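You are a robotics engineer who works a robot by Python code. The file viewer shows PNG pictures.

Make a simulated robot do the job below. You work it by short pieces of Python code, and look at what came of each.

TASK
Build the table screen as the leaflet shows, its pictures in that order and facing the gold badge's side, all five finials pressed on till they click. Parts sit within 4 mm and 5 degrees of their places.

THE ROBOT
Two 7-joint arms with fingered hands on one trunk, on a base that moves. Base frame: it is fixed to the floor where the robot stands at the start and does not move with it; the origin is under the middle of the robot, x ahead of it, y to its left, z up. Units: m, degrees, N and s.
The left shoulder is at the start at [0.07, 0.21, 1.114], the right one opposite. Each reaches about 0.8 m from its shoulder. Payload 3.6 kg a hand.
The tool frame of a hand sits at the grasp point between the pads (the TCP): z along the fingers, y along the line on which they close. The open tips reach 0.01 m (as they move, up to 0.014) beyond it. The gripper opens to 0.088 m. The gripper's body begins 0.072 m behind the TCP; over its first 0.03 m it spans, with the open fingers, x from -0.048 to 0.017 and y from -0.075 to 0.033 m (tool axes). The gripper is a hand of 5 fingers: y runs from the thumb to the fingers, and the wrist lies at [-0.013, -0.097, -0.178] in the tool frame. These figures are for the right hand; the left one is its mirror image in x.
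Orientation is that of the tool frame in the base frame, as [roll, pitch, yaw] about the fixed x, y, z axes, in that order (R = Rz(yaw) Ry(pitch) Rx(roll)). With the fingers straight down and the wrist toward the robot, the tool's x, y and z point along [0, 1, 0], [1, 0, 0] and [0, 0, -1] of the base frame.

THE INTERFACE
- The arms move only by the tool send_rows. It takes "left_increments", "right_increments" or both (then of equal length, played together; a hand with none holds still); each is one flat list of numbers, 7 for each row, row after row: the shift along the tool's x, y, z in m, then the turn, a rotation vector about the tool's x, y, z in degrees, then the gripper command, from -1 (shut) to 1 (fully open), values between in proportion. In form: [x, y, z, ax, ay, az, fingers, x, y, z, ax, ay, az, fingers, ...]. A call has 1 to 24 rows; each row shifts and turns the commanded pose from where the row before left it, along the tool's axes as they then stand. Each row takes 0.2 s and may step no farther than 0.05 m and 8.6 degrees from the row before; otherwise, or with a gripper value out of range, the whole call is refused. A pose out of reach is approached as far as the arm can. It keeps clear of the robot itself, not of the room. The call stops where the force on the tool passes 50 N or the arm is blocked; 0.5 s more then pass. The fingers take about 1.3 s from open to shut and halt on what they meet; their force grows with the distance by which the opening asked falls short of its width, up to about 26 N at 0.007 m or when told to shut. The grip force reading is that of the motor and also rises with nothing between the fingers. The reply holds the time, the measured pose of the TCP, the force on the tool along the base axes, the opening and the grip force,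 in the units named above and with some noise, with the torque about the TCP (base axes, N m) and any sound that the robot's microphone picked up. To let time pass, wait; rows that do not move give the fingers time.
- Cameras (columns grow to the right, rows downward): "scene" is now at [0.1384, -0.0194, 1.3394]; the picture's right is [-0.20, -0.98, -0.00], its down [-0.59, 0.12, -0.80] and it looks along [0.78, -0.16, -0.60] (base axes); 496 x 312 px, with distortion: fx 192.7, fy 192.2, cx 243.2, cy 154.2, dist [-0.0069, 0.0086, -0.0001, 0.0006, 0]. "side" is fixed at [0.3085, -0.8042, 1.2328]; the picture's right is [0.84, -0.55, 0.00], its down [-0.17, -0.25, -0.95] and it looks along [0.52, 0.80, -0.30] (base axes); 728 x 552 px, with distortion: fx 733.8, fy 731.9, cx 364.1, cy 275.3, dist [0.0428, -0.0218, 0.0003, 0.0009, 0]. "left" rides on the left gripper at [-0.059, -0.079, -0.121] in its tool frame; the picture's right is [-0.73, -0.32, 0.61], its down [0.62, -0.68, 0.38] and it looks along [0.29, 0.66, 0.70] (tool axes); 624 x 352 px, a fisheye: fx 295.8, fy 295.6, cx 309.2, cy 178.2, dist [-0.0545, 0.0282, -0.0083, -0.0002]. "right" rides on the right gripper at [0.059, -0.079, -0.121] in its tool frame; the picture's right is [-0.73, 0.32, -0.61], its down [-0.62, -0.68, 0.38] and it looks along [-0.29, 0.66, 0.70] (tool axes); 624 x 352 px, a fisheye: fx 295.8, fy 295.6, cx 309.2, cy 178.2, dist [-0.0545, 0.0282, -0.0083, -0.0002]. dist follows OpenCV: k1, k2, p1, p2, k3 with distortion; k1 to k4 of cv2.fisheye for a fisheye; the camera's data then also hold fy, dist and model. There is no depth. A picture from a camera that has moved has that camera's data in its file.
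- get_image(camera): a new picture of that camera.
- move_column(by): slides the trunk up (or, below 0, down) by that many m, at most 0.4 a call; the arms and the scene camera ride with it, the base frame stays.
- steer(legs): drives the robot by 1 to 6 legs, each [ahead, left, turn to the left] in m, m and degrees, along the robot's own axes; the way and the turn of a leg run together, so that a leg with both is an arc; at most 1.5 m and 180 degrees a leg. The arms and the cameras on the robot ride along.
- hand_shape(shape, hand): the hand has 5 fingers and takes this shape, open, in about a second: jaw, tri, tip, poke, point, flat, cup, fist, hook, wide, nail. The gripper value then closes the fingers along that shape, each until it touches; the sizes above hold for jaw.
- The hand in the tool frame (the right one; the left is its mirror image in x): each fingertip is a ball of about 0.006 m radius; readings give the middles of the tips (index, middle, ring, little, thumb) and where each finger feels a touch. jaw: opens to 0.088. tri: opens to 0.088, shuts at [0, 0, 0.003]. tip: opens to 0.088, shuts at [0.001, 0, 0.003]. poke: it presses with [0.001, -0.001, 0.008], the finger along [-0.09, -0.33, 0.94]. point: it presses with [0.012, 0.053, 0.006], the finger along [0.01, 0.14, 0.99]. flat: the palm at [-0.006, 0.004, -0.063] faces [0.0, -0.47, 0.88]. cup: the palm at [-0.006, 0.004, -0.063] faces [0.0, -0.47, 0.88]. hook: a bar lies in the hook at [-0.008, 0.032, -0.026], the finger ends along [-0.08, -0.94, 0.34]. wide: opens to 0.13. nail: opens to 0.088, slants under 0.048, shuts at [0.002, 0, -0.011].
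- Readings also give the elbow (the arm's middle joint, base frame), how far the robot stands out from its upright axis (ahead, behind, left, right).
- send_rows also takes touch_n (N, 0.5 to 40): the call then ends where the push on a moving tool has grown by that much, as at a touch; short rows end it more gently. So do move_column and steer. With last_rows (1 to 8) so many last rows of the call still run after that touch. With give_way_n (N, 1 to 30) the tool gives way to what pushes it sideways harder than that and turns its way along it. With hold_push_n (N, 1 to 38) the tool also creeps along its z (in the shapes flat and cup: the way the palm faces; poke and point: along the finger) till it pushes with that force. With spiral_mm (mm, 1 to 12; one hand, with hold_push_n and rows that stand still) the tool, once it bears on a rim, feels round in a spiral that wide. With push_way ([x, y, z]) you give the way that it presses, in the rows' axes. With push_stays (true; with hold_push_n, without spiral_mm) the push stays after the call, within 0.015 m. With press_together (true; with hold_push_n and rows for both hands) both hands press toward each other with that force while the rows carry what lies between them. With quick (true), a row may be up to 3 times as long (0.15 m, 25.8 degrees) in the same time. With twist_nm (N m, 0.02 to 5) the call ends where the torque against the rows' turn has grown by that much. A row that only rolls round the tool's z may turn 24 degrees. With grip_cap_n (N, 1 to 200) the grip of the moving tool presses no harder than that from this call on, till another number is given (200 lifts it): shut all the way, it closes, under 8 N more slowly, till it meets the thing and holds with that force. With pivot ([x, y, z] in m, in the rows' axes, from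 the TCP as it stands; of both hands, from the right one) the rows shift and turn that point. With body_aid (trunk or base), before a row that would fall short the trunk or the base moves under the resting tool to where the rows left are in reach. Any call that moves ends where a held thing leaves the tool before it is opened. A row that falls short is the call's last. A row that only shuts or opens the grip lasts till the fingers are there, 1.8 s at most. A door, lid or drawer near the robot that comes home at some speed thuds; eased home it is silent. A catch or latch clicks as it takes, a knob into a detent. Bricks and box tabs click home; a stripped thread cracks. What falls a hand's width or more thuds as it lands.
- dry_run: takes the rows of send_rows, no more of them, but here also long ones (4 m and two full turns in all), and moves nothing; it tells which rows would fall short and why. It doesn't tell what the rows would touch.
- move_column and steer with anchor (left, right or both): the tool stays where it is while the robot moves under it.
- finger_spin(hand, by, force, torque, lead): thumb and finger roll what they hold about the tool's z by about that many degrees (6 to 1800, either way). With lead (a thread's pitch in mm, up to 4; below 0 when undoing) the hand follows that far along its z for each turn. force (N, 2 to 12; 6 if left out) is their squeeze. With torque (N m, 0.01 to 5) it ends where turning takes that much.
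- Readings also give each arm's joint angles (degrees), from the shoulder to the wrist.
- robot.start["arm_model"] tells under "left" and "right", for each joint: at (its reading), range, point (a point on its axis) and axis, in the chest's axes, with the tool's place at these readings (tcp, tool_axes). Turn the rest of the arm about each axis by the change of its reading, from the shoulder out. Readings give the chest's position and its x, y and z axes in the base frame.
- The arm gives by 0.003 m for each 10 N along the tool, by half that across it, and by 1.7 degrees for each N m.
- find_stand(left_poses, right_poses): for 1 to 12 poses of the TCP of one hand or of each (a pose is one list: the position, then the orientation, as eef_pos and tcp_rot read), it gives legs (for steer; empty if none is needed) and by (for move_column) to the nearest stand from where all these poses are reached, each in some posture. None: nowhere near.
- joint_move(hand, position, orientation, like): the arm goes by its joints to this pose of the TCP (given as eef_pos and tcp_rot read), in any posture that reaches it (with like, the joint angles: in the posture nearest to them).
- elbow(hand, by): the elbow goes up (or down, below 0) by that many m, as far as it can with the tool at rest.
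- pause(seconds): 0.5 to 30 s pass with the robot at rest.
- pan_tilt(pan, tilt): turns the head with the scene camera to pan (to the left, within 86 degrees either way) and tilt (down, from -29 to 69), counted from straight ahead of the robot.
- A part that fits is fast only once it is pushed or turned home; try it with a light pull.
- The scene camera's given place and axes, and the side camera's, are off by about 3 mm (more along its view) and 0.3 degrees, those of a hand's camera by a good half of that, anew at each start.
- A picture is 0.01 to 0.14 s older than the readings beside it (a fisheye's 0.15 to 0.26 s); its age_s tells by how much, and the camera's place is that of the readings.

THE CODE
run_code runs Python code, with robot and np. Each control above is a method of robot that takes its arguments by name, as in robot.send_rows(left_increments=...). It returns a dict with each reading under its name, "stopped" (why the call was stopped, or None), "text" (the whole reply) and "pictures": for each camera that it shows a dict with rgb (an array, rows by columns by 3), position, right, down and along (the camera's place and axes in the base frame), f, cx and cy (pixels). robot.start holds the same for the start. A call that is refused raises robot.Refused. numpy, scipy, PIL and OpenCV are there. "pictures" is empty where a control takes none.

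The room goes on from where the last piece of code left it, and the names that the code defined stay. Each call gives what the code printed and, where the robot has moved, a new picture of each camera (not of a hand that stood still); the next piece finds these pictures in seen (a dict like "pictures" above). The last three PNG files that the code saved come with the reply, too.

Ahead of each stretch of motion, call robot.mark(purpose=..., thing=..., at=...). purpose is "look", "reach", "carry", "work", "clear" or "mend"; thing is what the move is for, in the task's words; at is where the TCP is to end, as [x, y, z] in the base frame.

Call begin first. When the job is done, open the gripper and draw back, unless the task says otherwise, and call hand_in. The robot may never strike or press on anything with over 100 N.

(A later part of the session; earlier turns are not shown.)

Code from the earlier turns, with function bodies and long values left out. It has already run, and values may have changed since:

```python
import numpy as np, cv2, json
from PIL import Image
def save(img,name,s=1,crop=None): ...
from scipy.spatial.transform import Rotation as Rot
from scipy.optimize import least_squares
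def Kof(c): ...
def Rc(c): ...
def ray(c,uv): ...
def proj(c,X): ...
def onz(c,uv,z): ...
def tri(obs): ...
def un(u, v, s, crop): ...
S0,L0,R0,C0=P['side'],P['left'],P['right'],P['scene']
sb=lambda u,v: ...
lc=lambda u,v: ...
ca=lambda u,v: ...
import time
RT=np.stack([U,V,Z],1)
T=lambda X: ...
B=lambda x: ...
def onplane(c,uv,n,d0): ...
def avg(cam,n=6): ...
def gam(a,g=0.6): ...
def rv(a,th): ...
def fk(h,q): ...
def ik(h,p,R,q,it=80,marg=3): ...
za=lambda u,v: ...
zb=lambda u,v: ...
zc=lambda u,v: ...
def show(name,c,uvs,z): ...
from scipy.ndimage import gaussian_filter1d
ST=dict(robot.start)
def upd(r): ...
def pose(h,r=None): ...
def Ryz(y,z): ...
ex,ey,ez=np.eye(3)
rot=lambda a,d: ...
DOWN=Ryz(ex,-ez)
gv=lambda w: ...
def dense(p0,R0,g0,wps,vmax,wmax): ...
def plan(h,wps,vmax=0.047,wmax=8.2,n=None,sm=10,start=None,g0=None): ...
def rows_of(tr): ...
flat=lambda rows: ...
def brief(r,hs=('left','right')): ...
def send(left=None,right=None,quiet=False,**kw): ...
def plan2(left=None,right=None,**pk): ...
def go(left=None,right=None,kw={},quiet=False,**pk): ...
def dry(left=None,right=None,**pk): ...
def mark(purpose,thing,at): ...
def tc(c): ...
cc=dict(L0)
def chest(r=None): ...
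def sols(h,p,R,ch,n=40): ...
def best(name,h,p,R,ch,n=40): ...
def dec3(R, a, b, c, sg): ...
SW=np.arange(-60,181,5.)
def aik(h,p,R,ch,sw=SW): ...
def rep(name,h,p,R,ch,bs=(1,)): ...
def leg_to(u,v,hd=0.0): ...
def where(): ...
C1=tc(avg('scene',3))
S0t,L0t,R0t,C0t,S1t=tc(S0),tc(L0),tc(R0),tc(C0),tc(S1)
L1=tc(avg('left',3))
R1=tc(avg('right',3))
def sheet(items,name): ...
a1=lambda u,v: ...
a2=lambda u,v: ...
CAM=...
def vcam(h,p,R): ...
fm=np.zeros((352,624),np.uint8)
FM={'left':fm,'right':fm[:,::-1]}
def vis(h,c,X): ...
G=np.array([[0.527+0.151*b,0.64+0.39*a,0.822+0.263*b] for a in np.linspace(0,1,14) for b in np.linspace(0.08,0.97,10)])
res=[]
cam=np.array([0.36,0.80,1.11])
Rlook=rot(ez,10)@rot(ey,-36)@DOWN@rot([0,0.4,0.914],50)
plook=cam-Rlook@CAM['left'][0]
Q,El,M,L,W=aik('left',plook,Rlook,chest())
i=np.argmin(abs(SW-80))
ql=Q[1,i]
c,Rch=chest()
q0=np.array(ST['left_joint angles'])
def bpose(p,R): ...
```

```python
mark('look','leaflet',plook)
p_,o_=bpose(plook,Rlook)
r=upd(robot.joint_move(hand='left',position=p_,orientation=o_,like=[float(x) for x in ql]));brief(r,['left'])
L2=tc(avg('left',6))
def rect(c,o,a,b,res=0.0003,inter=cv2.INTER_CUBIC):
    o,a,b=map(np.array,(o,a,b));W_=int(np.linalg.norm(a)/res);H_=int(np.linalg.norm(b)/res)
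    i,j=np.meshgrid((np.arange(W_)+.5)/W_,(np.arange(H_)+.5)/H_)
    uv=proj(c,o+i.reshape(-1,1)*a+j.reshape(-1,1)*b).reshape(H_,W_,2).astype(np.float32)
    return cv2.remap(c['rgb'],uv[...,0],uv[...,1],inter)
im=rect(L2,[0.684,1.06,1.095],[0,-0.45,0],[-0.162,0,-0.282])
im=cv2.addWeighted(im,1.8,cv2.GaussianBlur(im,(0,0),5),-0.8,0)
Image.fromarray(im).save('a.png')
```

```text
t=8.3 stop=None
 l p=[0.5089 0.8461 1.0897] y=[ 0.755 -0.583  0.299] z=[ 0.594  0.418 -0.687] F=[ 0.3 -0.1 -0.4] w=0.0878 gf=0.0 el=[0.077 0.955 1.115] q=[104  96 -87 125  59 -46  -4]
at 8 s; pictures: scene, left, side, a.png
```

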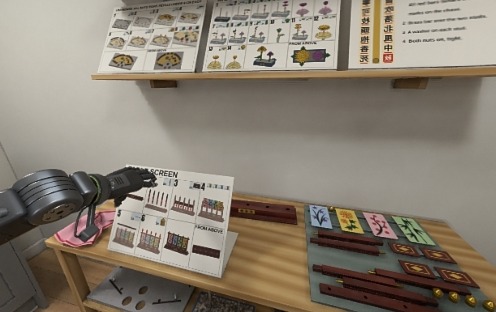

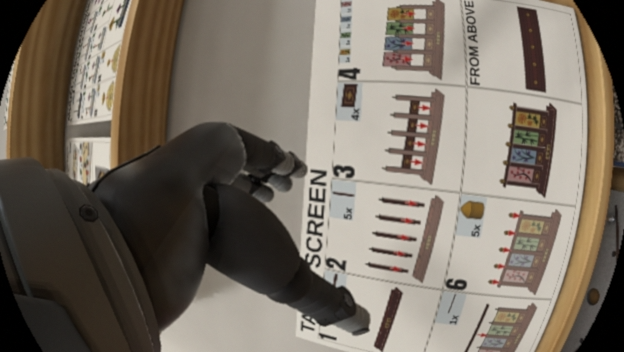

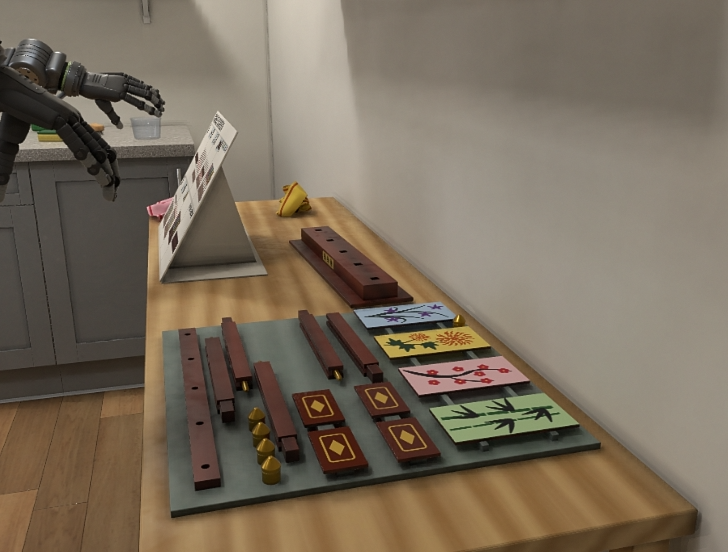

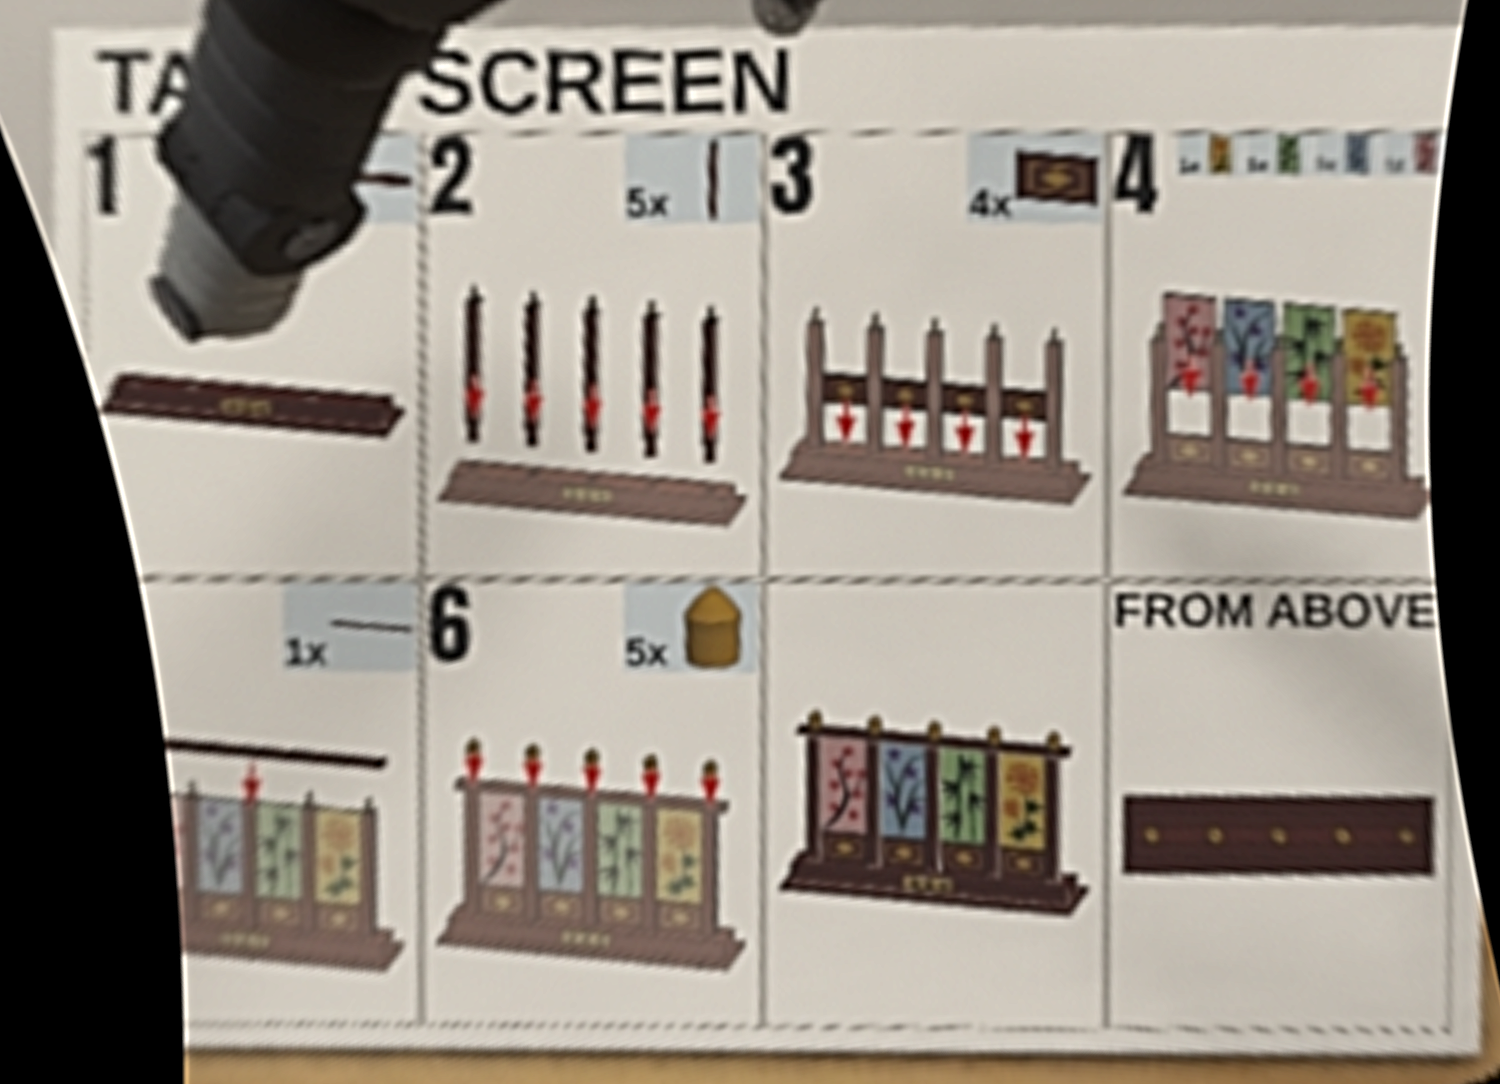

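```python
ims=[rect(c,[0.99,0.42,0.843],[0,-0.53,0],[-0.48,0,0],res=0.0007) for c in (L0t,L1)]
Image.fromarray(gam(np.hstack(ims),0.7)).save('a.png')
def comfort(h,p,R,ch,lo=60,hi=125,b=1):
    o=aik(h,p,R,ch,np.arange(lo,hi+1,13.))
    if o is None:return -99,None
    return np.sort(o[2][b])[-3],o
def angd(Ra,Rb):return np.degrees(np.arccos(np.clip((np.trace(Ra.T@Rb)-1)/2,-1,1)))
CH=(np.array([0.25,0.44,1.26]),np.eye(3))
def ho_search(relR,relp,Rpick,ch,ps,top=5):
    res=[]
    for pl in ps:
      for yw in range(-100,71,15):
        for pt in (-15,0,15,30,45):
          for rl in (-45,-30,-15,0,15):
            Rl=rot(ez,yw)@rot(ey,-pt)@rot(ex,rl)@DOWN
            ml,ol=comfort('left',pl,Rl,ch)
            if ml<12 or ol[4][2]>1.31:continue
            Rr=Rl@relR;pr=np.array(pl)+Rl@relp
            mr,orr=comfort('right',pr,Rr,ch,40,120)
            if mr<12 or orr[4][2]<0.94 or orr[4][1]>0.55:continue
            res.append((min(ml,mr,28)-0.12*max(angd(Rl,DOWN),angd(Rr,Rpick))-0.05*(angd(Rl,DOWN)+angd(Rr,Rpick)),pl,yw,pt,rl,round(ml),round(mr),round(angd(Rl,DOWN)),round(angd(Rr,Rpick))))
    res.sort(key=lambda x:-x[0])
    for x in res[:top]:print(x)
ps=[(0.70,0.44,1.12),(0.76,0.44,1.10),(0.74,0.52,1.12)]
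t=time.time()
for nm,xs,zs in (('A same',-1,1),('A opp',-1,-1),('B same',1,1),('B opp',1,-1)):
    x=np.array([0,0,xs*1.]);z=np.array([0,zs*1.,0]);print(nm)
    ho_search(np.stack([x,np.cross(z,x),z],1),np.array([0,0,0.1]),DOWN,CH,ps,3)
print(time.time()-t)
```

```text
A same
A opp
(np.float64(13.461510633999382), (0.74, 0.52, 1.12), -55, 30, -15, 31, 32, 67, 63)
(np.float64(12.672901326638886), (0.76, 0.44, 1.1), -55, 45, -15, 31, 31, 76, 49)
(np.float64(12.346794861591029), (0.7, 0.44, 1.12), -55, 30, -30, 31, 32, 74, 60)
B same
(np.float64(-0.6562643701721562), (0.76, 0.44, 1.1), -10, 0, -15, 21, 25, 18, 123)
(np.float64(-2.5536374339994126), (0.76, 0.44, 1.1), -10, 15, -30, 23, 27, 36, 139)
(np.float64(-3.776399693629549), (0.76, 0.44, 1.1), -10, -15, -15, 17, 17, 23, 115)
B opp
10.798873901367188
at 8 s; pictures: a.png
```

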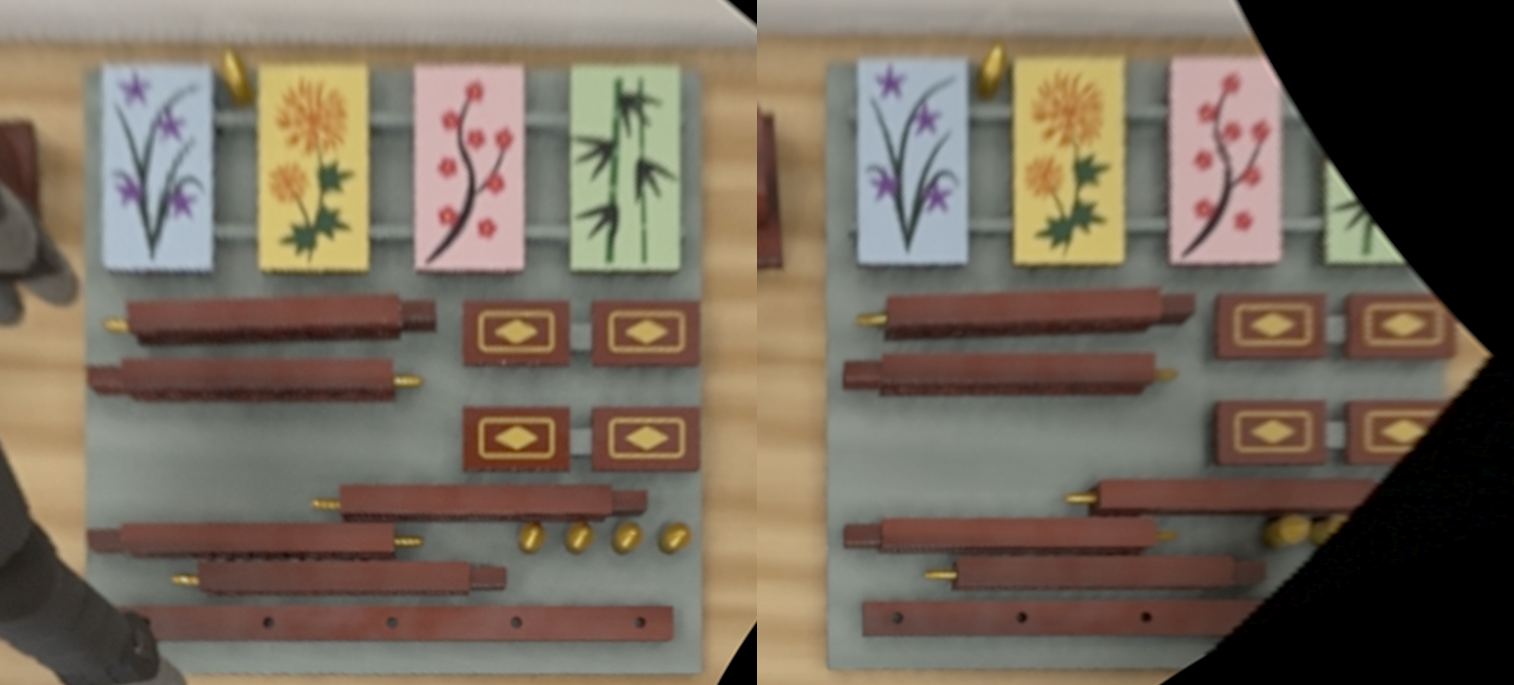

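```python
sheet([(R1,(0,150,260,352),3,0.6),(L1,(500,220,624,352),4,0.6)],'a.png')
cx_=chest()[0]
for z in (0.03,0.15,0.3): print(z,(onz(R1,[(8,250),(35,280),(60,305)],z)-cx_)[:,:2].round(3).tolist(),(onz(L1,[(560,346),(570,341),(582,338)],z)-cx_)[:,:2].round(3).tolist())
print(tri([(C0t,(286,304)),(R1,(192,313))]))
```

```text
0.03 [[0.214, 0.166], [0.209, 0.003], [0.202, -0.131]] [[0.185, -0.14], [0.174, -0.182], [0.147, -0.227]]
0.15 [[0.228, 0.119], [0.224, -0.028], [0.218, -0.148]] [[0.216, -0.13], [0.205, -0.168], [0.182, -0.209]]
0.3 [[0.246, 0.06], [0.243, -0.066], [0.237, -0.17]] [[0.254, -0.118], [0.245, -0.15], [0.225, -0.186]]
(array([ 0.5081, -0.1692,  0.0108]), [array([-2. ,  1.2]), array([3. , 0.2])])
at 8 s; pictures: a.png
```

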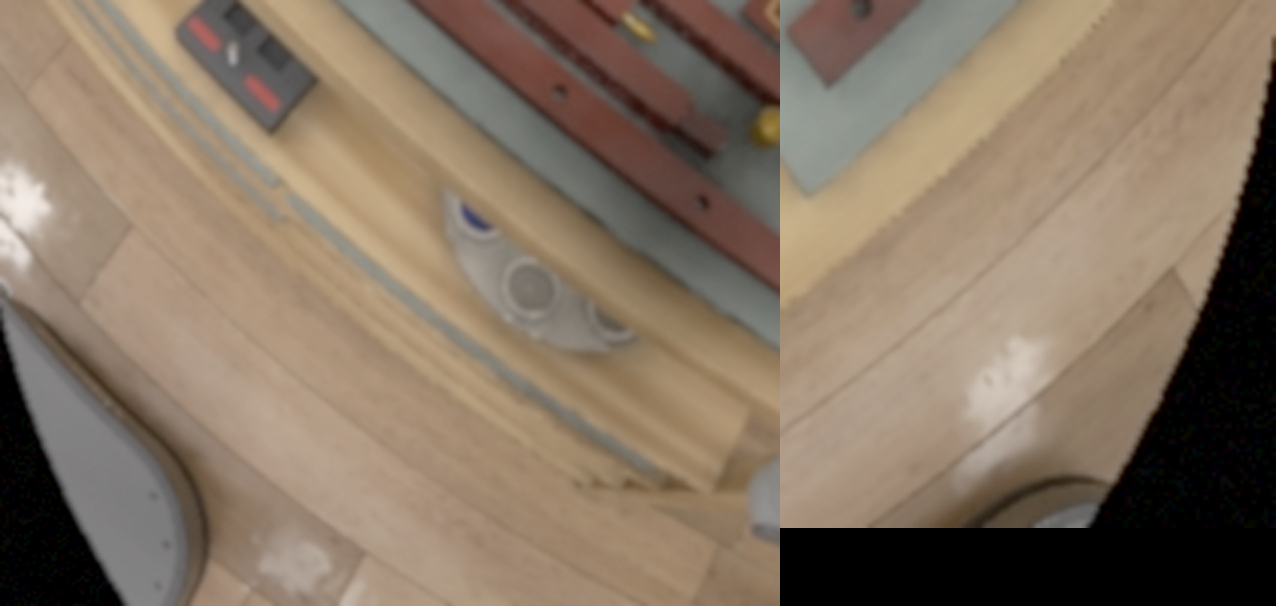

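```python
mark('reach','posts',[0.69,0.05,1.23])
r=upd(robot.move_column(by=0.14));print(r['stopped']);where()
r=upd(robot.steer(legs=[leg_to(0.248,0.41)]));brief(r);where()
r=upd(robot.pan_tilt(pan=0,tilt=48))
L3=tc(avg('left',3));R3=tc(avg('right',3))
```

```text
None
robot [0.0008 0.4356] hd -0.8 chest [0.0036 0.4369 1.2555] [0.557, 0.267, 0.582, 0.572]
t=16.9 stop=stopped in leg 1: the robot was blocked (the scanner: something stands in the base's way); the commanded pose is now the measured one
 l p=[0.7388 0.8289 1.23  ] y=[ 0.766 -0.565  0.305] z=[ 0.589  0.429 -0.685] F=[ 0.6 -0.  -0.6] w=0.0878 gf=0.2 el=[0.303 0.932 1.256] q=[103  96 -87 125  58 -46  -3]
 r p=[0.6778 0.0579 1.2346] y=[ 1.     0.002 -0.003] z=[-0.003  0.002 -1.   ] F=[-0.   0.4  0.1] w=0.0878 gf=0.1 el=[ 0.32  -0.084  1.368] q=[  8 110  11 119  96 -65  35]
 {'stops so far': 1, 'stopped in leg 1': "the robot was blocked (the scanner: something stands in the base's way); the commanded pose is now the measured one"}
robot [0.2361 0.4115] hd 0.0 chest [0.2366 0.4146 1.2563] [0.557, 0.267, 0.582, 0.572]
at 18 s; pictures: scene, right, left, side
```

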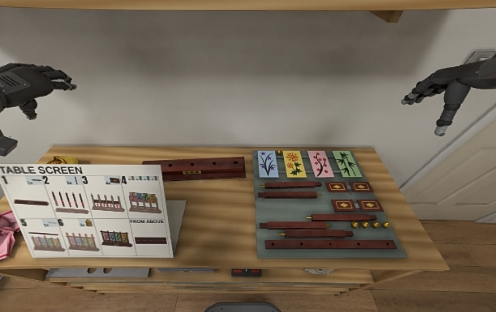

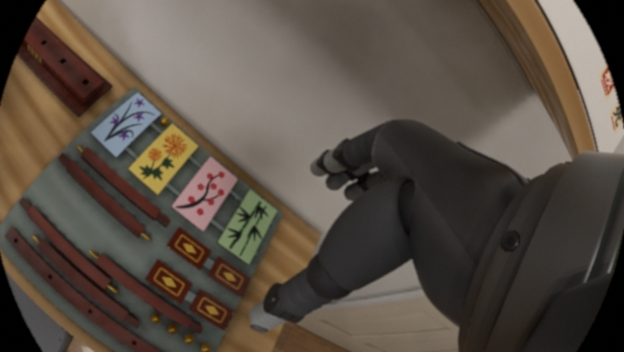

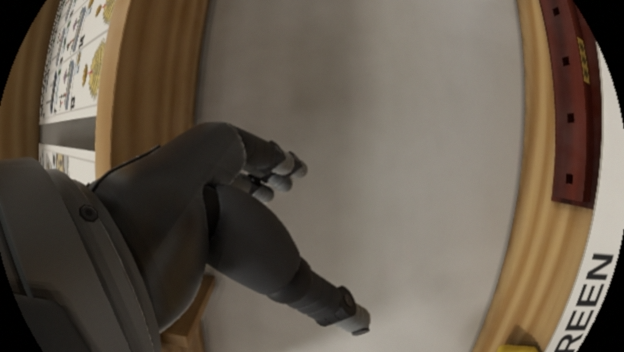

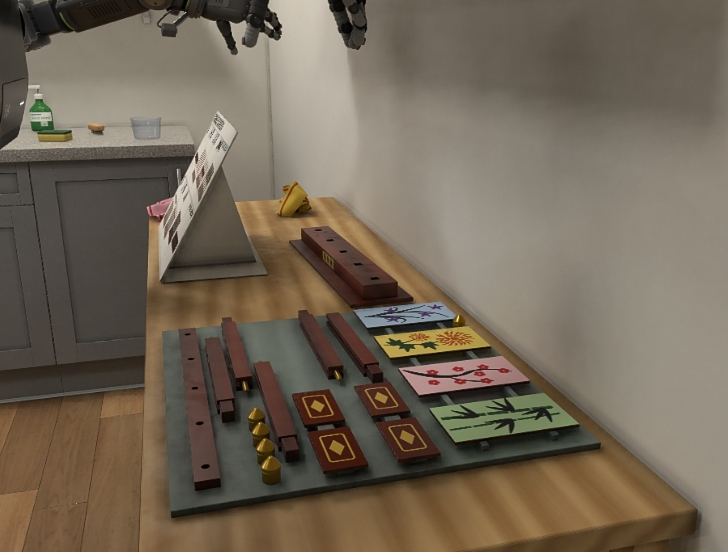

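```python
xs=[robot.get_image(camera='right')['pictures']['right'] for i in range(4)]
print([x['position'] for x in xs],[x['along'] for x in xs])
S2=tc(avg('side',4));C2=tc(avg('scene',4))
def blob(c,X,half,kind,ax=(ex,ey),res=None,it=2,dbg=None):
    X=np.array(X,float);a,b=ax;hx,hy=(half,half) if np.isscalar(half) else half;res=res or max(hx,hy)/25
    for k in range(it):
        im=rect(c,X-a*hx-b*hy,2*hx*a,2*hy*b,res).astype(float)
        H_,W_=im.shape[:2]
        if kind=='dark': s=-im[...,0]
        elif kind=='gold': s=im[...,1]+0.5*im[...,0]-1.0*im[...,2]
        elif kind=='light': s=im.sum(2)
        bg=np.percentile(s,35);pk=s[H_//5:-H_//5,W_//5:-W_//5].max();w=np.clip(s-(bg+0.4*(pk-bg)),0,0.4*(pk-bg))
        n,lab=cv2.connectedComponents((w>0).astype(np.uint8));jj,ii=np.mgrid[:H_,:W_]
        sc=[(w*(lab==l)*np.exp(-((ii/W_-.5)**2+(jj/H_-.5)**2)/0.08)).sum() for l in range(1,n)]
        w=w*(lab==1+np.argmax(sc))
        X=X+a*hx*(2*((w*(ii+.5)).sum()/w.sum()/W_)-1)+b*hy*(2*((w*(jj+.5)).sum()/w.sum()/H_)-1)
    if dbg is not None: dbg.append(cv2.resize(gam(rect(c,X-a*hx-b*hy,2*hx*a,2*hy*b,res)),(40,40)))
    return X
FE={}
for i in range(5):FE['h%d'%i]=(np.array([0.5575,0.3245-0.0883*i,0.839]),0.009,'dark')
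for i in range(5):FE['k%d'%i]=(np.array([0.8557+0.0045*i,0.806-0.089*i,0.856]),0.018,'dark')
for i,(a,b) in enumerate([(0.689,0.061),(0.689,-0.031),(0.765,0.061),(0.765,-0.031)]):FE['d%d'%i]=(np.array([a,b,0.839]),(0.013,0.022),'gold')
VIEWS=dict(S=(S2,'side'),L0=(L0t,'left'),R0=(R0t,'right'),L1=(L1,'left'),R1=(R1,'right'),L3=(L3,'left'),R3=(R3,'right'),C2=(C2,'scene'))
OBS=[];rowsim=[]
for vn,(c,cam_) in VIEWS.items():
    d=[];s=vn
    for k,(X,hf,kind) in FE.items():
        ok=vis(cam_,c,np.array([X+[0.01,0.01,0],X-[0.01,0.01,0]])).all() if cam_ in FM else True
        if ok:
            Y=blob(c,X,hf,kind,dbg=d);OBS.append((vn,k,proj(c,Y)));s+=' %s(%.1f,%.1f)'%(k,*((Y-X)[:2]*1000))
        else:d.append(np.zeros((40,40,3),np.uint8))
    rowsim.append(np.hstack(d));print(s)
Image.fromarray(np.vstack(rowsim)).save('a.png')
```

```text
[array([ 0.6071, -0.0671,  1.3547]), array([ 0.6071, -0.0671,  1.3547]), array([ 0.6071, -0.0671,  1.3547]), array([ 0.6071, -0.0671,  1.3547])] [array([ 0.5393, -0.4724, -0.6971]), array([ 0.5393, -0.4724, -0.6971]), array([ 0.5393, -0.4724, -0.6971]), array([ 0.5393, -0.4724, -0.6971])]
S h0(1.9,0.3) h1(1.6,0.1) h2(1.3,-0.2) h3(0.9,-0.5) h4(0.6,-0.5) k0(-0.0,-1.0) k1(0.3,-0.7) k2(-0.1,-0.7) k3(-0.4,-0.4) k4(-0.2,0.0) d0(0.8,1.7) d1(0.4,0.8) d2(0.5,1.5) d3(0.2,0.6)
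L0 h1(-3.0,-2.5) h2(-2.9,-2.2) h3(-2.8,-1.9) h4(-2.8,-1.5) d0(-3.6,-3.3) d1(-3.7,-3.4) d2(-4.4,-3.3) d3(-4.5,-3.2)
R0 h1(-2.4,-5.8) h2(-2.5,-5.2) h3(-2.4,-4.0) h4(-2.3,-2.9) d0(-3.7,-4.7) d1(-3.7,-4.6) d2(-4.9,-4.7) d3(-5.1,-4.4)
L1 h0(-0.3,-4.1) h1(0.3,-3.6) h2(0.6,-3.2) k4(-3.3,-5.9) d0(0.7,-6.0) d2(0.3,-5.9) d3(0.5,-6.5)
R1 h0(-0.7,-5.2) h1(-0.3,-4.2) h2(-0.3,-4.0) h3(-0.1,-3.2) h4(-0.8,-3.0) d0(-1.3,-5.4) d1(-1.2,-5.3) d2(-2.1,-5.2)
L3 k0(-4.7,-13.8) k1(-3.7,-13.0) k2(-3.2,-12.6) k3(-2.9,-12.4)
R3 h1(-0.5,-5.8) h2(-0.5,-4.9) h3(-0.8,-4.3) k3(-6.7,-12.9) k4(-6.9,-10.8) d0(-2.3,-6.1) d1(-2.5,-5.6) d2(-3.4,-5.6) d3(-3.4,-5.7)
C2 h0(-0.7,-0.7) h1(-0.1,-0.2) h2(-0.1,-0.4) h3(0.0,0.9) h4(0.4,0.5) k0(13.1,-0.3) k1(-4.3,-6.6) k2(-3.8,-5.8) k3(-4.5,-5.3) k4(-5.2,-3.2) d0(-0.4,-1.3) d1(-0.3,-1.1) d2(-0.7,-1.0) d3(-0.7,-1.0)
at 18 s; pictures: a.png
```

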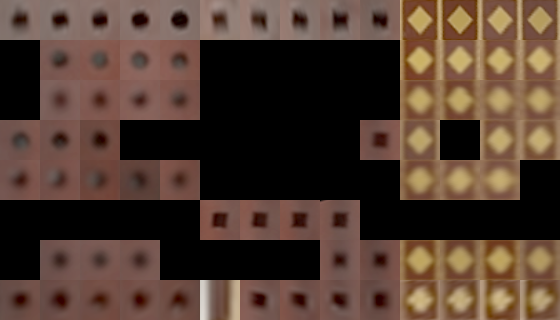

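```python
OBS=[o for o in OBS if not(o[0]=='C2' and o[1]=='k0')]
STAND=dict(S=None,L0=0,R0=0,L1=1,R1=1,L3=2,R3=2,C2=2)
def corr(c,d,od=None):
    c=dict(c);R=Rc(c);p=c['position']+R@d[:3];R=R@Rot.from_rotvec(d[3:6]).as_matrix()
    if od is not None:
        M=rv(ez,od[2]);o=np.array([0.24,0.41,0]);p=M@(p-o)+o+[od[0],od[1],0];R=M@R
    c.update(position=p,right=R[:,0],down=R[:,1],along=R[:,2]);return c
cams=['side','left','right','scene']
def ba(sig_od=0.003,ref=2):
    keys=list(FE);vs=list(VIEWS);ns=max(s for s in STAND.values() if s is not None)+1
    def unp(x):
        return x[:24].reshape(4,6),x[24:24+3*ns].reshape(ns,3),x[24+3*ns:24+3*ns+6*len(vs)].reshape(-1,6),x[24+3*ns+6*len(vs):].reshape(-1,3)
    X0=np.array([FE[k][0] for k in keys])
    def f(x,ret=False):
        D,O,N,dX=unp(x);X=X0+dX;res=[];per={}
        for j,vn in enumerate(vs):
            c,cn=VIEWS[vn];c=corr(c,D[cams.index(cn)]+N[j],None if STAND[vn] is None else O[STAND[vn]])
            ob=[o for o in OBS if o[0]==vn]
            if not ob:continue
            e=proj(c,X[[keys.index(o[1]) for o in ob]])-np.array([o[2] for o in ob]);per[vn]=e
            res.append((e/np.array([0.35 if o[1][0]=='h' else 0.15 for o in ob])[:,None]).ravel())
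        if ret:return per
        sD=np.array([[.003,.003,.005,.005,.005,.005],[.0016]*3+[.003]*3,[.0016]*3+[.003]*3,[.003,.003,.005,.005,.005,.005]])
        sO=np.array([[1e-5]*3 if i==ref else [sig_od,sig_od,sig_od*1.5] for i in range(ns)])
        res+= [(D/sD).ravel(),(O/sO).ravel(),(N/np.array([.0003]*3+[.001]*3)).ravel(),(dX/0.02).ravel()]
        for g in 'hkd':
            ii=[i for i,k in enumerate(keys) if k[0]==g];res.append((X[ii,2]-X[ii,2].mean())/1e-4)
            if g!='d':res.append((np.diff(X[ii],2,axis=0)/1e-4).ravel())
        return np.concatenate(res)
    n=24+3*ns+6*len(vs)+3*len(keys)
    s=least_squares(f,np.zeros(n),x_scale=1e-3,loss='soft_l1',f_scale=2)
    D,O,N,dX=unp(s.x);print('cost',s.cost,{k:round(float(np.sqrt((e**2).mean())),2) for k,e in f(s.x,True).items()})
    cov=np.linalg.inv(s.jac.T@s.jac);sd=unp(np.sqrt(np.diag(cov)))
    for i,cn in enumerate(cams):print(cn,(D[i]*1000).round(1),(sd[0][i]*1000).round(1))
    print('odo',(O*1000).round(1).tolist())
    return dict(zip(cams,D)),O,dict(zip(keys,X0+dX)),dict(zip(keys,sd[3]))
for so in (1e-5,0.003):
    CD,OD,FX,SD=ba(so)
    for k in ('h0','h4','k0','k4','d0','d3'):print(k,FX[k],SD[k])
    print(np.linalg.norm(FX['h0']-FX['h4'])/4,np.linalg.norm(FX['k0']-FX['k4'])/4)
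```

```text
cost 23.99030213673963 {'S': 0.07, 'L0': 0.06, 'R0': 0.08, 'L1': 0.1, 'R1': 0.15, 'L3': 0.08, 'R3': 0.07, 'C2': 0.13}
side [-1.2  1.5  1.1 -1.1 -1.3  1.7] [1.5 1.3 1.7 1.3 1.6 2. ]
left [ 1.3 -1.1  0.7  2.   2.4  3.2] [1.1 1.1 1.  1.6 2.  1.5]
right [ 0.7  0.7 -1.2  0.3 -0.3  2.2] [1.  1.1 1.1 1.5 1.5 1.3]
scene [ 2.   0.5  0.6 -0.9  4.5  1.3] [1.8 2.2 1.3 3.  2.2 1.6]
odo [[0.0, -0.0, 0.0], [-0.0, 0.0, -0.0], [-0.0, -0.0, -0.0]]
h0 [0.5564 0.3195 0.839 ] [0.001  0.001  0.0011]
h4 [ 0.5557 -0.0318  0.839 ] [0.001  0.001  0.0011]
k0 [0.8497 0.7916 0.8564] [0.0012 0.0012 0.0013]
k4 [0.8676 0.4405 0.8564] [0.001  0.0008 0.0013]
d0 [0.6857 0.0557 0.8406] [0.0009 0.0009 0.0012]
d3 [ 0.7604 -0.0361  0.8405] [0.0009 0.0009 0.0012]
0.0878196236307914 0.08789938982993123
cost 19.414722855177853 {'S': 0.08, 'L0': 0.07, 'R0': 0.1, 'L1': 0.11, 'R1': 0.14, 'L3': 0.08, 'R3': 0.07, 'C2': 0.13}
side [-0.3  0.8  3.9 -0.5 -2.5 -0.1] [1.8 1.4 2.7 1.3 1.7 2.1]
left [ 0.6 -0.6  0.2  1.1  1.7  3.2] [1.1 1.1 1.1 1.6 1.9 1.6]
right [ 0.3  0.1 -1.4  2.1 -1.2  1.7] [1.1 1.1 1.1 1.8 1.5 1.4]
scene [ 1.9  0.2  0.5 -0.6  2.8  0.3] [1.9 2.2 1.5 3.  2.3 1.7]
odo [[1.4, -0.6, 2.3], [-0.0, -0.5, 0.8], [-0.0, 0.0, -0.0]]
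h0 [0.5567 0.3202 0.8399] [0.0012 0.0011 0.0013]
h4 [ 0.5568 -0.0306  0.8399] [0.0013 0.0015 0.0013]
k0 [0.8488 0.7924 0.8577] [0.0014 0.0012 0.0014]
k4 [0.8672 0.4418 0.8577] [0.0011 0.001  0.0014]
d0 [0.6864 0.0571 0.8416] [0.0011 0.0013 0.0013]
d3 [ 0.7611 -0.0343  0.8416] [0.0012 0.0015 0.0013]
0.08771921594565442 0.08777905173188157
at 18 s; pictures: none, as the robot has not moved
```

```python
CD,OD,FX,SD=ba(1e-5)
cal=lambda c,cn:corr(c,CD[cn])
def snap(cn,n=3):
    c=tc(avg(cn,n));k=cal(c,cn);k['raw']=c;k['name']=cn;return k
def calv(vn):
    c,cn=VIEWS[vn];k=cal(c,cn);k['name']=cn;k['raw']=c;return k
from scipy.ndimage import map_coordinates
def edge_pts(boxes,c,step=0.006,crease=False,occ=()):
    out=[];o=c['position']
    for bi,b in enumerate(boxes):
        ce,R,hs=b[:3];q=R.T@(o-ce)
        for ax in range(3):
            i,j=(ax+1)%3,(ax+2)%3
            for si in (-1,1):
                for sj in (-1,1):
                    vi=si*q[i]>hs[i];vj=sj*q[j]>hs[j]
                    if len(b)>3 and b[3] is not None:
                        if not b[3](ax,si,sj,vi,vj):continue
                    elif not((vi!=vj) or (crease and vi and vj)):continue
                    n=max(1,int(2*hs[ax]/step))
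                    for t in (np.arange(n)+.5)/n*2-1:
                        l=np.zeros(3);l[ax]=t*(1-min(0.5,0.0015/hs[ax]));l[i]=si;l[j]=sj;out.append((bi,ax,*l))
    E=np.array(out).reshape(-1,5)
    X=ept(boxes,E)[0];ok=np.ones(len(E),bool)
    for bi,b in enumerate(list(boxes)+list(occ)):
        ce,R,hs=b[:3];hs=np.array(hs)+0.0004;a=(X-ce)@R;d=(o-X)@R
        with np.errstate(all='ignore'):
            t1=(-hs-a)/d;t2=(hs-a)/d
        tn=np.minimum(t1,t2).max(1);tf=np.maximum(t1,t2).min(1)
        ok&=~((tf>np.maximum(tn,0))&(tn<1)&(E[:,0]!=bi))
    uv=proj(c,X);H_,W_=c['rgb'].shape[:2]
    ok&=(uv[:,0]>4)&(uv[:,0]<W_-5)&(uv[:,1]>4)&(uv[:,1]<H_-5)
    m=c.get('mask',FM.get(c.get('name')))
    if m is not None:
        ui=np.clip(np.round(uv).astype(int),0,[W_-1,H_-1]);ok&=m[ui[:,1],ui[:,0]]>0
    return E[ok]
def ept(boxes,E):
    bi=E[:,0].astype(int);C_=np.array([b[0] for b in boxes])[bi];R=np.array([b[1] for b in boxes])[bi];H_=np.array([b[2] for b in boxes])[bi]
    return C_+np.einsum('nij,nj->ni',R,H_*E[:,2:]),R[np.arange(len(E)),:,E[:,1].astype(int)]
def find_edges(c,boxes,E,rng_,thr=2.0):
    X,D=ept(boxes,E);uv=proj(c,X);t=proj(c,X+D*0.001)-uv;ln=np.linalg.norm(t,axis=1)[:,None];t/=ln;n=np.c_[-t[:,1],t[:,0]]
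    s=np.arange(-rng_-1.5,rng_+1.51,0.25);a=np.linspace(-1.2,1.2,5)
    G=uv[:,None,None]+s[None,:,None,None]*n[:,None,None]+a[None,None,:,None]*t[:,None,None]*np.minimum(ln,1.5)[:,None,None]
    im=c['rgb'].astype(np.float32);Gx=G[...,0].reshape(len(E),-1).astype(np.float32);Gy=G[...,1].reshape(len(E),-1).astype(np.float32)
    pr=cv2.remap(im,Gx,Gy,cv2.INTER_CUBIC).reshape(len(E),len(s),len(a),3).mean(2)
    g=np.linalg.norm(gaussian_filter1d(pr,2.0,axis=1,order=1),axis=2)*4
    pk=(g[:,1:-1]>=g[:,:-2])&(g[:,1:-1]>g[:,2:])&(abs(s[1:-1])<=rng_)
    k=(g[:,1:-1]*pk*np.exp(-(s[1:-1]/rng_)**2*0.7)).argmax(1)+1;r_=np.arange(len(E))
    y0,y1,y2=g[r_,k-1],g[r_,k],g[r_,k+1];off=s[k]+0.25*np.clip(0.5*(y0-y2)/(y0-2*y1+y2-1e-9),-1,1)
    ok=pk.any(1)&(y1>thr)
    return E[ok],(uv+n*off[:,None])[ok],n[ok],np.clip(y1[ok]/12,0.3,1)
def fit(model,x0,sig,views,rngs=(4,2.5,1.5,1.2),step=0.006,crease=False,occ=(),show=None,extra=None,thr=2.0):
    x0=np.array(x0,float);sig=np.array(sig,float);x=x0.copy()
    for rg in rngs:
        bx=model(x);M=[]
        for c in views:
            E=edge_pts(bx,c,step,crease,occ)
            M.append(find_edges(c,bx,E,rg,thr) if len(E) else None)
        def f(y,ret=False):
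            b=model(x0+y*sig);r=[((proj(c,ept(b,m[0])[0])-m[1])*m[2]).sum(1)*(1 if ret else m[3]/0.35) for c,m in zip(views,M) if m is not None and len(m[0])]
            if ret:return r
            return np.concatenate(r+[y]+([extra(x0+y*sig)] if extra else []))
        s=least_squares(f,(x-x0)/sig,loss='soft_l1' if rg>2 else 'cauchy',f_scale=1.0 if rg<=2 else 1.5,max_nfev=25);x=x0+s.x*sig
    fit.sd=np.sqrt(np.diag(np.linalg.pinv(s.jac.T@s.jac)))*sig
    fit.info=[(len(r),round(float(np.median(abs(r))),2)) for r in f(s.x,True)];fit.M=M
    return x
def overlay(c,boxes,s=3,marg=12,g=0.6,crease=False,occ=(),pts=None,crop=None,step=0.004):
    E=edge_pts(boxes,c,step,crease,occ) if boxes else [];uv=proj(c,ept(boxes,E)[0]) if len(E) else np.zeros((0,2));H_,W_=c['rgb'].shape[:2]
    pu=proj(c,np.array(pts)) if pts is not None else np.zeros((0,2));al=np.r_[uv,pu]
    if crop is None:
        x0,y0=np.maximum(al.min(0)-marg,0).astype(int);x1,y1=np.minimum(al.max(0)+marg,[W_,H_]).astype(int)
    else:x0,y0,x1,y1=crop
    im=cv2.resize(gam(c['rgb'],g)[y0:y1,x0:x1],None,fx=s,fy=s,interpolation=cv2.INTER_CUBIC)
    for q,col,rr in ((uv,(0,255,0),1),(pu,(0,255,255),2)):
        for p in q: cv2.circle(im,tuple(np.round(((p-[x0,y0]+.5)*s-.5)*16).astype(int)),rr*14,col,-1,cv2.LINE_AA,4)
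    return im
def side_by(ims,name='a.png'):
    H=max(i.shape[0] for i in ims);Image.fromarray(np.hstack([np.pad(i,((0,H-i.shape[0]),(0,4),(0,0))) for i in ims])).save(name)
PD=dict(w=0.019,d=0.019,L=0.19,tw=0.014,tl=0.025)
def post_boxes(p,R,D=None):
    # p = middle of shoulder plane, R cols: x=groove normal, y=flat normal, z=toward pin
    D=D or PD
    return [(p+R[:,2]*D['L']/2,R,np.array([D['w'],D['d'],D['L']])/2),(p-R[:,2]*D['tl']/2,R,np.array([D['tw'],D['tw'],D['tl']])/2)]
PS=dict(A=(0.588,0.089,0,1),B=(0.615,0.333,0,-1),C=(0.641,-0.009,0,1),D=(0.73,0.333,0,-1),E=(0.774,0.138,0.025,1))
def lying(u,v,yaw,sg,z): 
    a=rv(ez,yaw)@ey*sg;return np.array([u,v,z]),np.stack([np.cross(ez,a),ez,a],1)
def mposts(x):
    D=dict(w=x[15],d=x[16],L=x[17],tw=x[18],tl=x[19]);b=[]
    for i,k in enumerate(PS): b+=post_boxes(*lying(*x[3*i:3*i+3],PS[k][3],x[20]+x[16]/2),D)
    return b
x0=np.r_[np.ravel([v[:3] for v in PS.values()]),0.019,0.019,0.19,0.014,0.025,0.829]
vs=[calv(k) for k in ('S','L0','L1','R0','R1','R3')]
x=fit(mposts,x0,[0.005,0.005,0.03]*5+[0.002]*6,vs);print(fit.info);print(x[:15].reshape(5,3),x[15:],fit.sd[15:])
side_by([overlay(vs[0],mposts(x),4),overlay(vs[1],mposts(x),3)])
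```

```text
cost 23.99030213673963 {'S': 0.07, 'L0': 0.06, 'R0': 0.08, 'L1': 0.1, 'R1': 0.15, 'L3': 0.08, 'R3': 0.07, 'C2': 0.13}
side [-1.2  1.5  1.1 -1.1 -1.3  1.7] [1.5 1.3 1.7 1.3 1.6 2. ]
left [ 1.3 -1.1  0.7  2.   2.4  3.2] [1.1 1.1 1.  1.6 2.  1.5]
right [ 0.7  0.7 -1.2  0.3 -0.3  2.2] [1.  1.1 1.1 1.5 1.5 1.3]
scene [ 2.   0.5  0.6 -0.9  4.5  1.3] [1.8 2.2 1.3 3.  2.2 1.6]
odo [[0.0, -0.0, 0.0], [-0.0, 0.0, -0.0], [-0.0, -0.0, -0.0]]
[(394, 0.16), (401, 0.59), (358, 0.64), (288, 0.31), (367, 0.39), (392, 0.15)]
[[ 0.5871  0.0896 -0.0045]
 [ 0.6149  0.3307 -0.0073]
 [ 0.6402 -0.0091 -0.0042]
 [ 0.7285  0.3304 -0.0032]
 [ 0.7732  0.138   0.027 ]] [0.0197 0.0171 0.1885 0.0133 0.0259 0.8292] [0.0001 0.0002 0.0002 0.0001 0.0002 0.0002]
at 18 s; pictures: a.png
```

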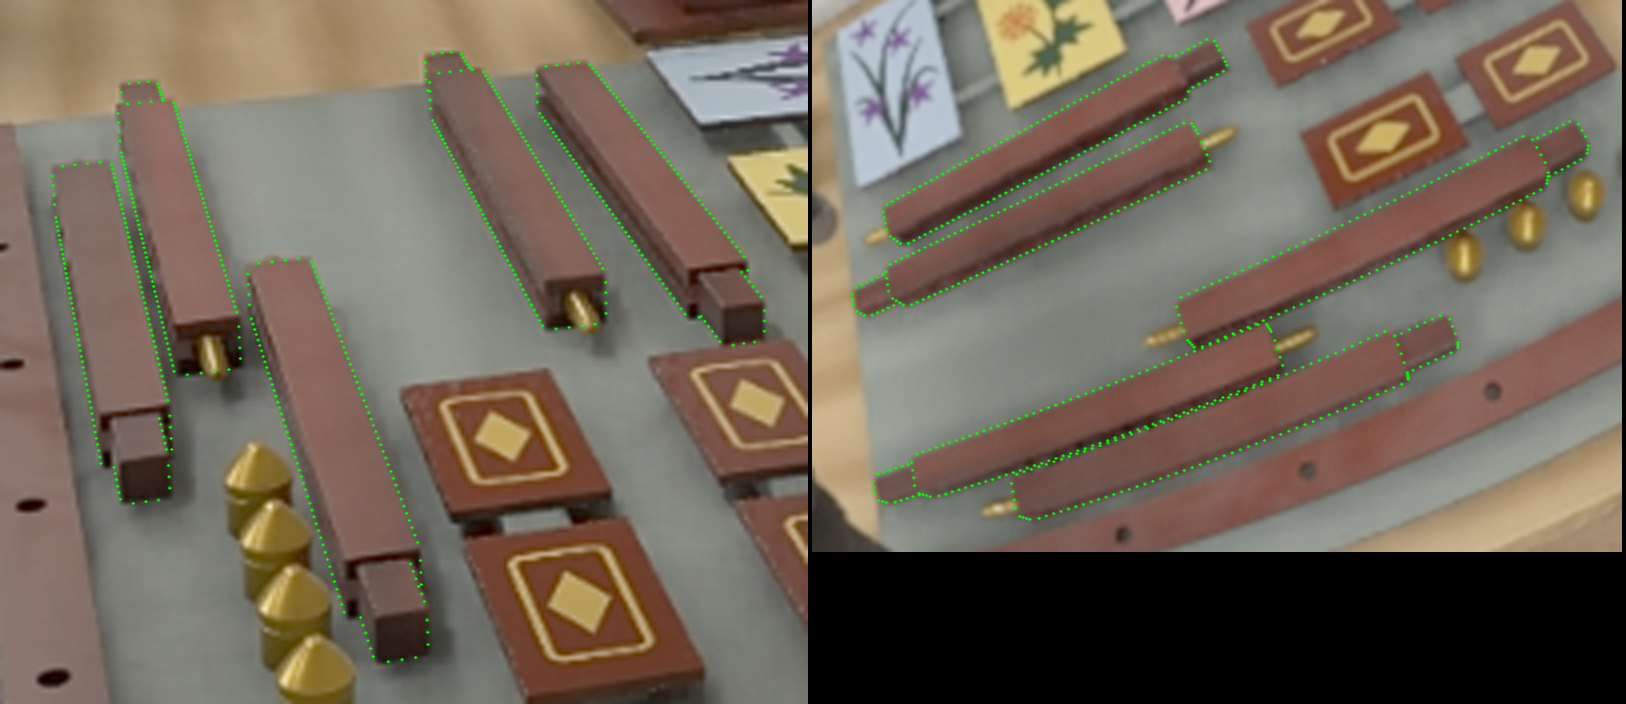

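```python
import inspect
GAM=2.2
def find_edges(c,boxes,E,rng_,thr=2.0):
    X,D=ept(boxes,E);uv=proj(c,X);t=proj(c,X+D*0.001)-uv;ln=np.linalg.norm(t,axis=1)[:,None];t/=ln;n=np.c_[-t[:,1],t[:,0]]
    s=np.arange(-rng_-1.5,rng_+1.51,0.25);a=np.linspace(-1.2,1.2,5)
    G=uv[:,None,None]+s[None,:,None,None]*n[:,None,None]+a[None,None,:,None]*t[:,None,None]*np.minimum(ln,1.5)[:,None,None]
    im=((c['rgb']/255.)**GAM).astype(np.float32);Gx=G[...,0].reshape(len(E),-1).astype(np.float32);Gy=G[...,1].reshape(len(E),-1).astype(np.float32)
    pr=cv2.remap(im,Gx,Gy,cv2.INTER_CUBIC).reshape(len(E),len(s),len(a),3).mean(2)
    m=np.maximum(pr.mean((1,2)),1e-3);sc=255/GAM*m**(1/GAM-1)
    g=np.linalg.norm(gaussian_filter1d(pr,2.0,axis=1,order=1),axis=2)*4*sc[:,None]
    pk=(g[:,1:-1]>=g[:,:-2])&(g[:,1:-1]>g[:,2:])&(abs(s[1:-1])<=rng_)
    k=(g[:,1:-1]*pk*np.exp(-(s[1:-1]/rng_)**2*0.7)).argmax(1)+1;r_=np.arange(len(E))
    y0,y1,y2=g[r_,k-1],g[r_,k],g[r_,k+1];off=s[k]+0.25*np.clip(0.5*(y0-y2)/(y0-2*y1+y2-1e-9),-1,1)
    ok=pk.any(1)&(y1>thr)
    return E[ok],(uv+n*off[:,None])[ok],n[ok],np.clip(y1[ok]/12,0.3,1)
xp=x
for GAM in (1.0,1.6,2.2):
    x=fit(mposts,xp,[0.005,0.005,0.03]*5+[0.002]*6,vs,rngs=(2.5,1.8,1.5));print(GAM,fit.info,x[15:])
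xp=x;print(xp[:15].reshape(5,3))
topface=lambda ax,si,sj,vi,vj:(ax==0 and sj==1) or (ax==1 and si==1)
def mpics(x):
    return [(np.array([x[3*i],x[3*i+1],x[14]-0.0015]),rv(ez,x[3*i+2]),np.array([x[12],x[13],0.003])/2,topface) for i in range(4)]
xq=fit(mpics,[0.875,0.306,0,0.875,0.196,0,0.875,0.086,0,0.875,-0.024,0,0.142,0.078,0.841],[0.005,0.005,0.02]*4+[0.003]*3,vs);print(fit.info,xq[:12].reshape(4,3),xq[12:])
def mskirts(x):
    return [(np.array([x[3*i],x[3*i+1],x[14]-x[15]/2]),rv(ez,x[3*i+2]),np.array([x[12],x[13],x[15]])/2) for i in range(4)]
xs_=fit(mskirts,np.r_[np.ravel([[*FX['d%d'%i][:2],0] for i in range(4)]),0.045,0.078,0.8406,0.003],[0.002,0.002,0.02]*4+[0.003]*3+[0.001],vs,rngs=(2.5,1.8,1.5));print(fit.info,xs_[:12].reshape(4,3),xs_[12:])
def mrail(x): return [(np.array([x[0],x[1],x[5]-x[6]/2]),rv(ez,x[2]),np.array([x[3],x[4],x[6]])/2)]
xr=fit(mrail,[0.556,0.144,0,0.024,0.4,0.839,0.01],[0.002,0.002,0.02,0.003,0.005,0.002,0.002],vs,crease=True);print(fit.info,xr)
```

```text
1.0 [(397, 0.15), (412, 0.6), (367, 0.65), (295, 0.32), (371, 0.39), (402, 0.15)] [0.0197 0.0172 0.1885 0.0133 0.0259 0.8292]
1.6 [(398, 0.15), (410, 0.61), (366, 0.64), (292, 0.38), (374, 0.26), (402, 0.15)] [0.0196 0.0179 0.1887 0.0136 0.0261 0.8289]
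2.2 [(406, 0.15), (419, 0.58), (370, 0.66), (296, 0.41), (385, 0.23), (411, 0.2)] [0.0195 0.0183 0.1889 0.0138 0.0262 0.8287]
[[ 0.5868  0.0894 -0.0044]
 [ 0.6147  0.3312 -0.006 ]
 [ 0.6398 -0.0092 -0.0068]
 [ 0.7284  0.3306 -0.0042]
 [ 0.7731  0.1379  0.0265]]
[(279, 0.09), (280, 0.14), (212, 0.22), (207, 0.22), (268, 0.22), (280, 0.1)] [[ 0.8768  0.3076 -0.0025]
 [ 0.8763  0.1978 -0.0023]
 [ 0.876   0.0881 -0.0023]
 [ 0.8756 -0.0216 -0.0027]] [0.1419 0.0755 0.8404]
[(158, 0.1), (160, 0.7), (99, 0.52), (156, 0.43), (113, 0.25), (148, 0.23)] [[ 0.6859  0.0558 -0.0026]
 [ 0.6855 -0.0359 -0.0045]
 [ 0.7607  0.0555 -0.0026]
 [ 0.7603 -0.036  -0.0042]] [0.045  0.0764 0.8403 0.0038]
[(210, 0.32), (171, 0.44), (119, 0.62), (188, 0.36), (199, 0.19), (140, 0.18)] [ 0.556   0.1437 -0.0042  0.0237  0.3991  0.8395  0.0116]
at 18 s; pictures: none, as the robot has not moved
```

```python
GAM=2.0
PD=dict(w=0.0197,d=0.018,L=0.1895,tw=0.0138,tl=0.026);ZM=0.8288
POST={k:lying(*xp[3*i:3*i+3],PS[k][3],ZM+0.009) for i,k in enumerate(PS)}
KC=(FX['k0']+FX['k4'])/2;bd=FX['k0']-FX['k4'];bd/=np.linalg.norm(bd);BYAW=np.degrees(np.arctan2(-bd[0],bd[1]));print(KC,BYAW)
RBASE=rot(ez,BYAW)
sock=lambda i:KC+RBASE[:,1]*0.088*(2-i)
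def post_grasp(k,s,dz=0.004):
    p,R=POST[k];a=R[:,2];y=R[:,0]*np.sign(R[0,0]);return p+a*s+[0,0,dz],Ryz(y,-ez)
def rel(pa,Ra,pb,Rb): return Ra.T@(pb-pa),Ra.T@Rb      # b in a
def comp(pa,Ra,pb,Rb): return pa+Ra@pb,Ra@Rb
def inv(p,R): return -R.T@p,R.T
TOPIN=0.014
def post_in_left(Rp_in_right,Rl,Rr):
    Rp=Rl.T@Rr@Rp_in_right;return np.array([0.002,0,PD['L']-TOPIN]),np.round(Rp)
pg,Rg=post_grasp('E',0.075);pin_r=rel(pg,Rg,*POST['E'])
pl=np.array([0.73,0.50,1.12]);Rl=rot(ez,-55)@rot(ey,-30)@rot(ex,-15)@DOWN
relA=np.stack([[0,0,-1.],np.cross([0,-1.,0],[0,0,-1.]),[0,-1.,0]],1)
Rr=Rl@relA;pin_l=post_in_left(pin_r[1],Rl,Rr)
pr,Rr=comp(*comp(pl,Rl,*pin_l),*inv(*pin_r));print(pr,Rr,Rl,pin_l)
ch=chest()
for h,p,R in (('left',pl,Rl),('right',pr,Rr),('right',pg,Rg)):
    rep(h,h,p,R,ch);print(aik(h,p,R,ch)[4],vcam(h,p,R)['position'])
Rk=RBASE@DOWN;pk=sock(0)-Rk@pin_l[0]
pw=pl-Rl[:,2]*0.06
dry(left=[(pw,Rl),(pl,Rl),(pk+[-0.05,-0.1,0.06],Rk),(pk+[0,0,0.04],Rk),(pk,Rk)]);
dry(right=[(pg+[0,0,0.07],Rg),(pg,Rg),(pg+[0,0,0.07],Rg),(pr,Rr)]);
```

```text
[0.8586 0.616  0.8564] 2.9218104112285768
[0.7403 0.4434 1.0375] [[-0.065   0.8655 -0.4967]
 [ 0.5441  0.448   0.7094]
 [ 0.8365 -0.2241 -0.5   ]] [[ 0.8655  0.4967  0.065 ]
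 [ 0.448  -0.7094 -0.5441]
 [-0.2241  0.5    -0.8365]] (array([0.002 , 0.    , 0.1755]), array([[-1., -0.,  0.],
       [ 0.,  1., -0.],
       [ 0.,  0., -1.]]))
left L0.38 |- sw 25..140 b60 m31 q45 50 -39 112 96 -49 -14
[0.6812 0.6711 1.2175] [0.6315 0.5964 1.195 ]
right L0.46 |- sw 25..135 b85 m45 q72 37 -86 91 117 -36 31
[0.7455 0.267  1.1375] [0.7278 0.3528 1.1666]
right L0.44 |- sw -25..130 b105 m35 q73 46 -111 97 27 -46 85
[0.6746 0.1976 1.0195] [0.6892 0.2703 0.9645]
24 rows: every row is in reach
left fingertips at the last pose, as now bent (base frame): [[1.093, 0.482, 1.03], [1.098, 0.495, 1.029], [1.101, 0.509, 1.032], [1.102, 0.522, 1.048], [0.999, 0.512, 1.031]]
21 rows: right hand would fall short: row 9, 10, 11, 20, 21 (row 9: joint 1, 2 at its end (1 is at the shoulder); short by 0.018 m and 0.0 degrees; another posture of the arm reaches the last pose; with body_aid the robot looks for a place from which the rows are in reach)
right fingertips at the last pose, as now bent (base frame): [[0.886, 0.214, 1.03], [0.885, 0.207, 1.017], [0.884, 0.197, 1.007], [0.885, 0.177, 1.004], [0.79, 0.194, 1.048]]
at 18 s; pictures: scene, side
```

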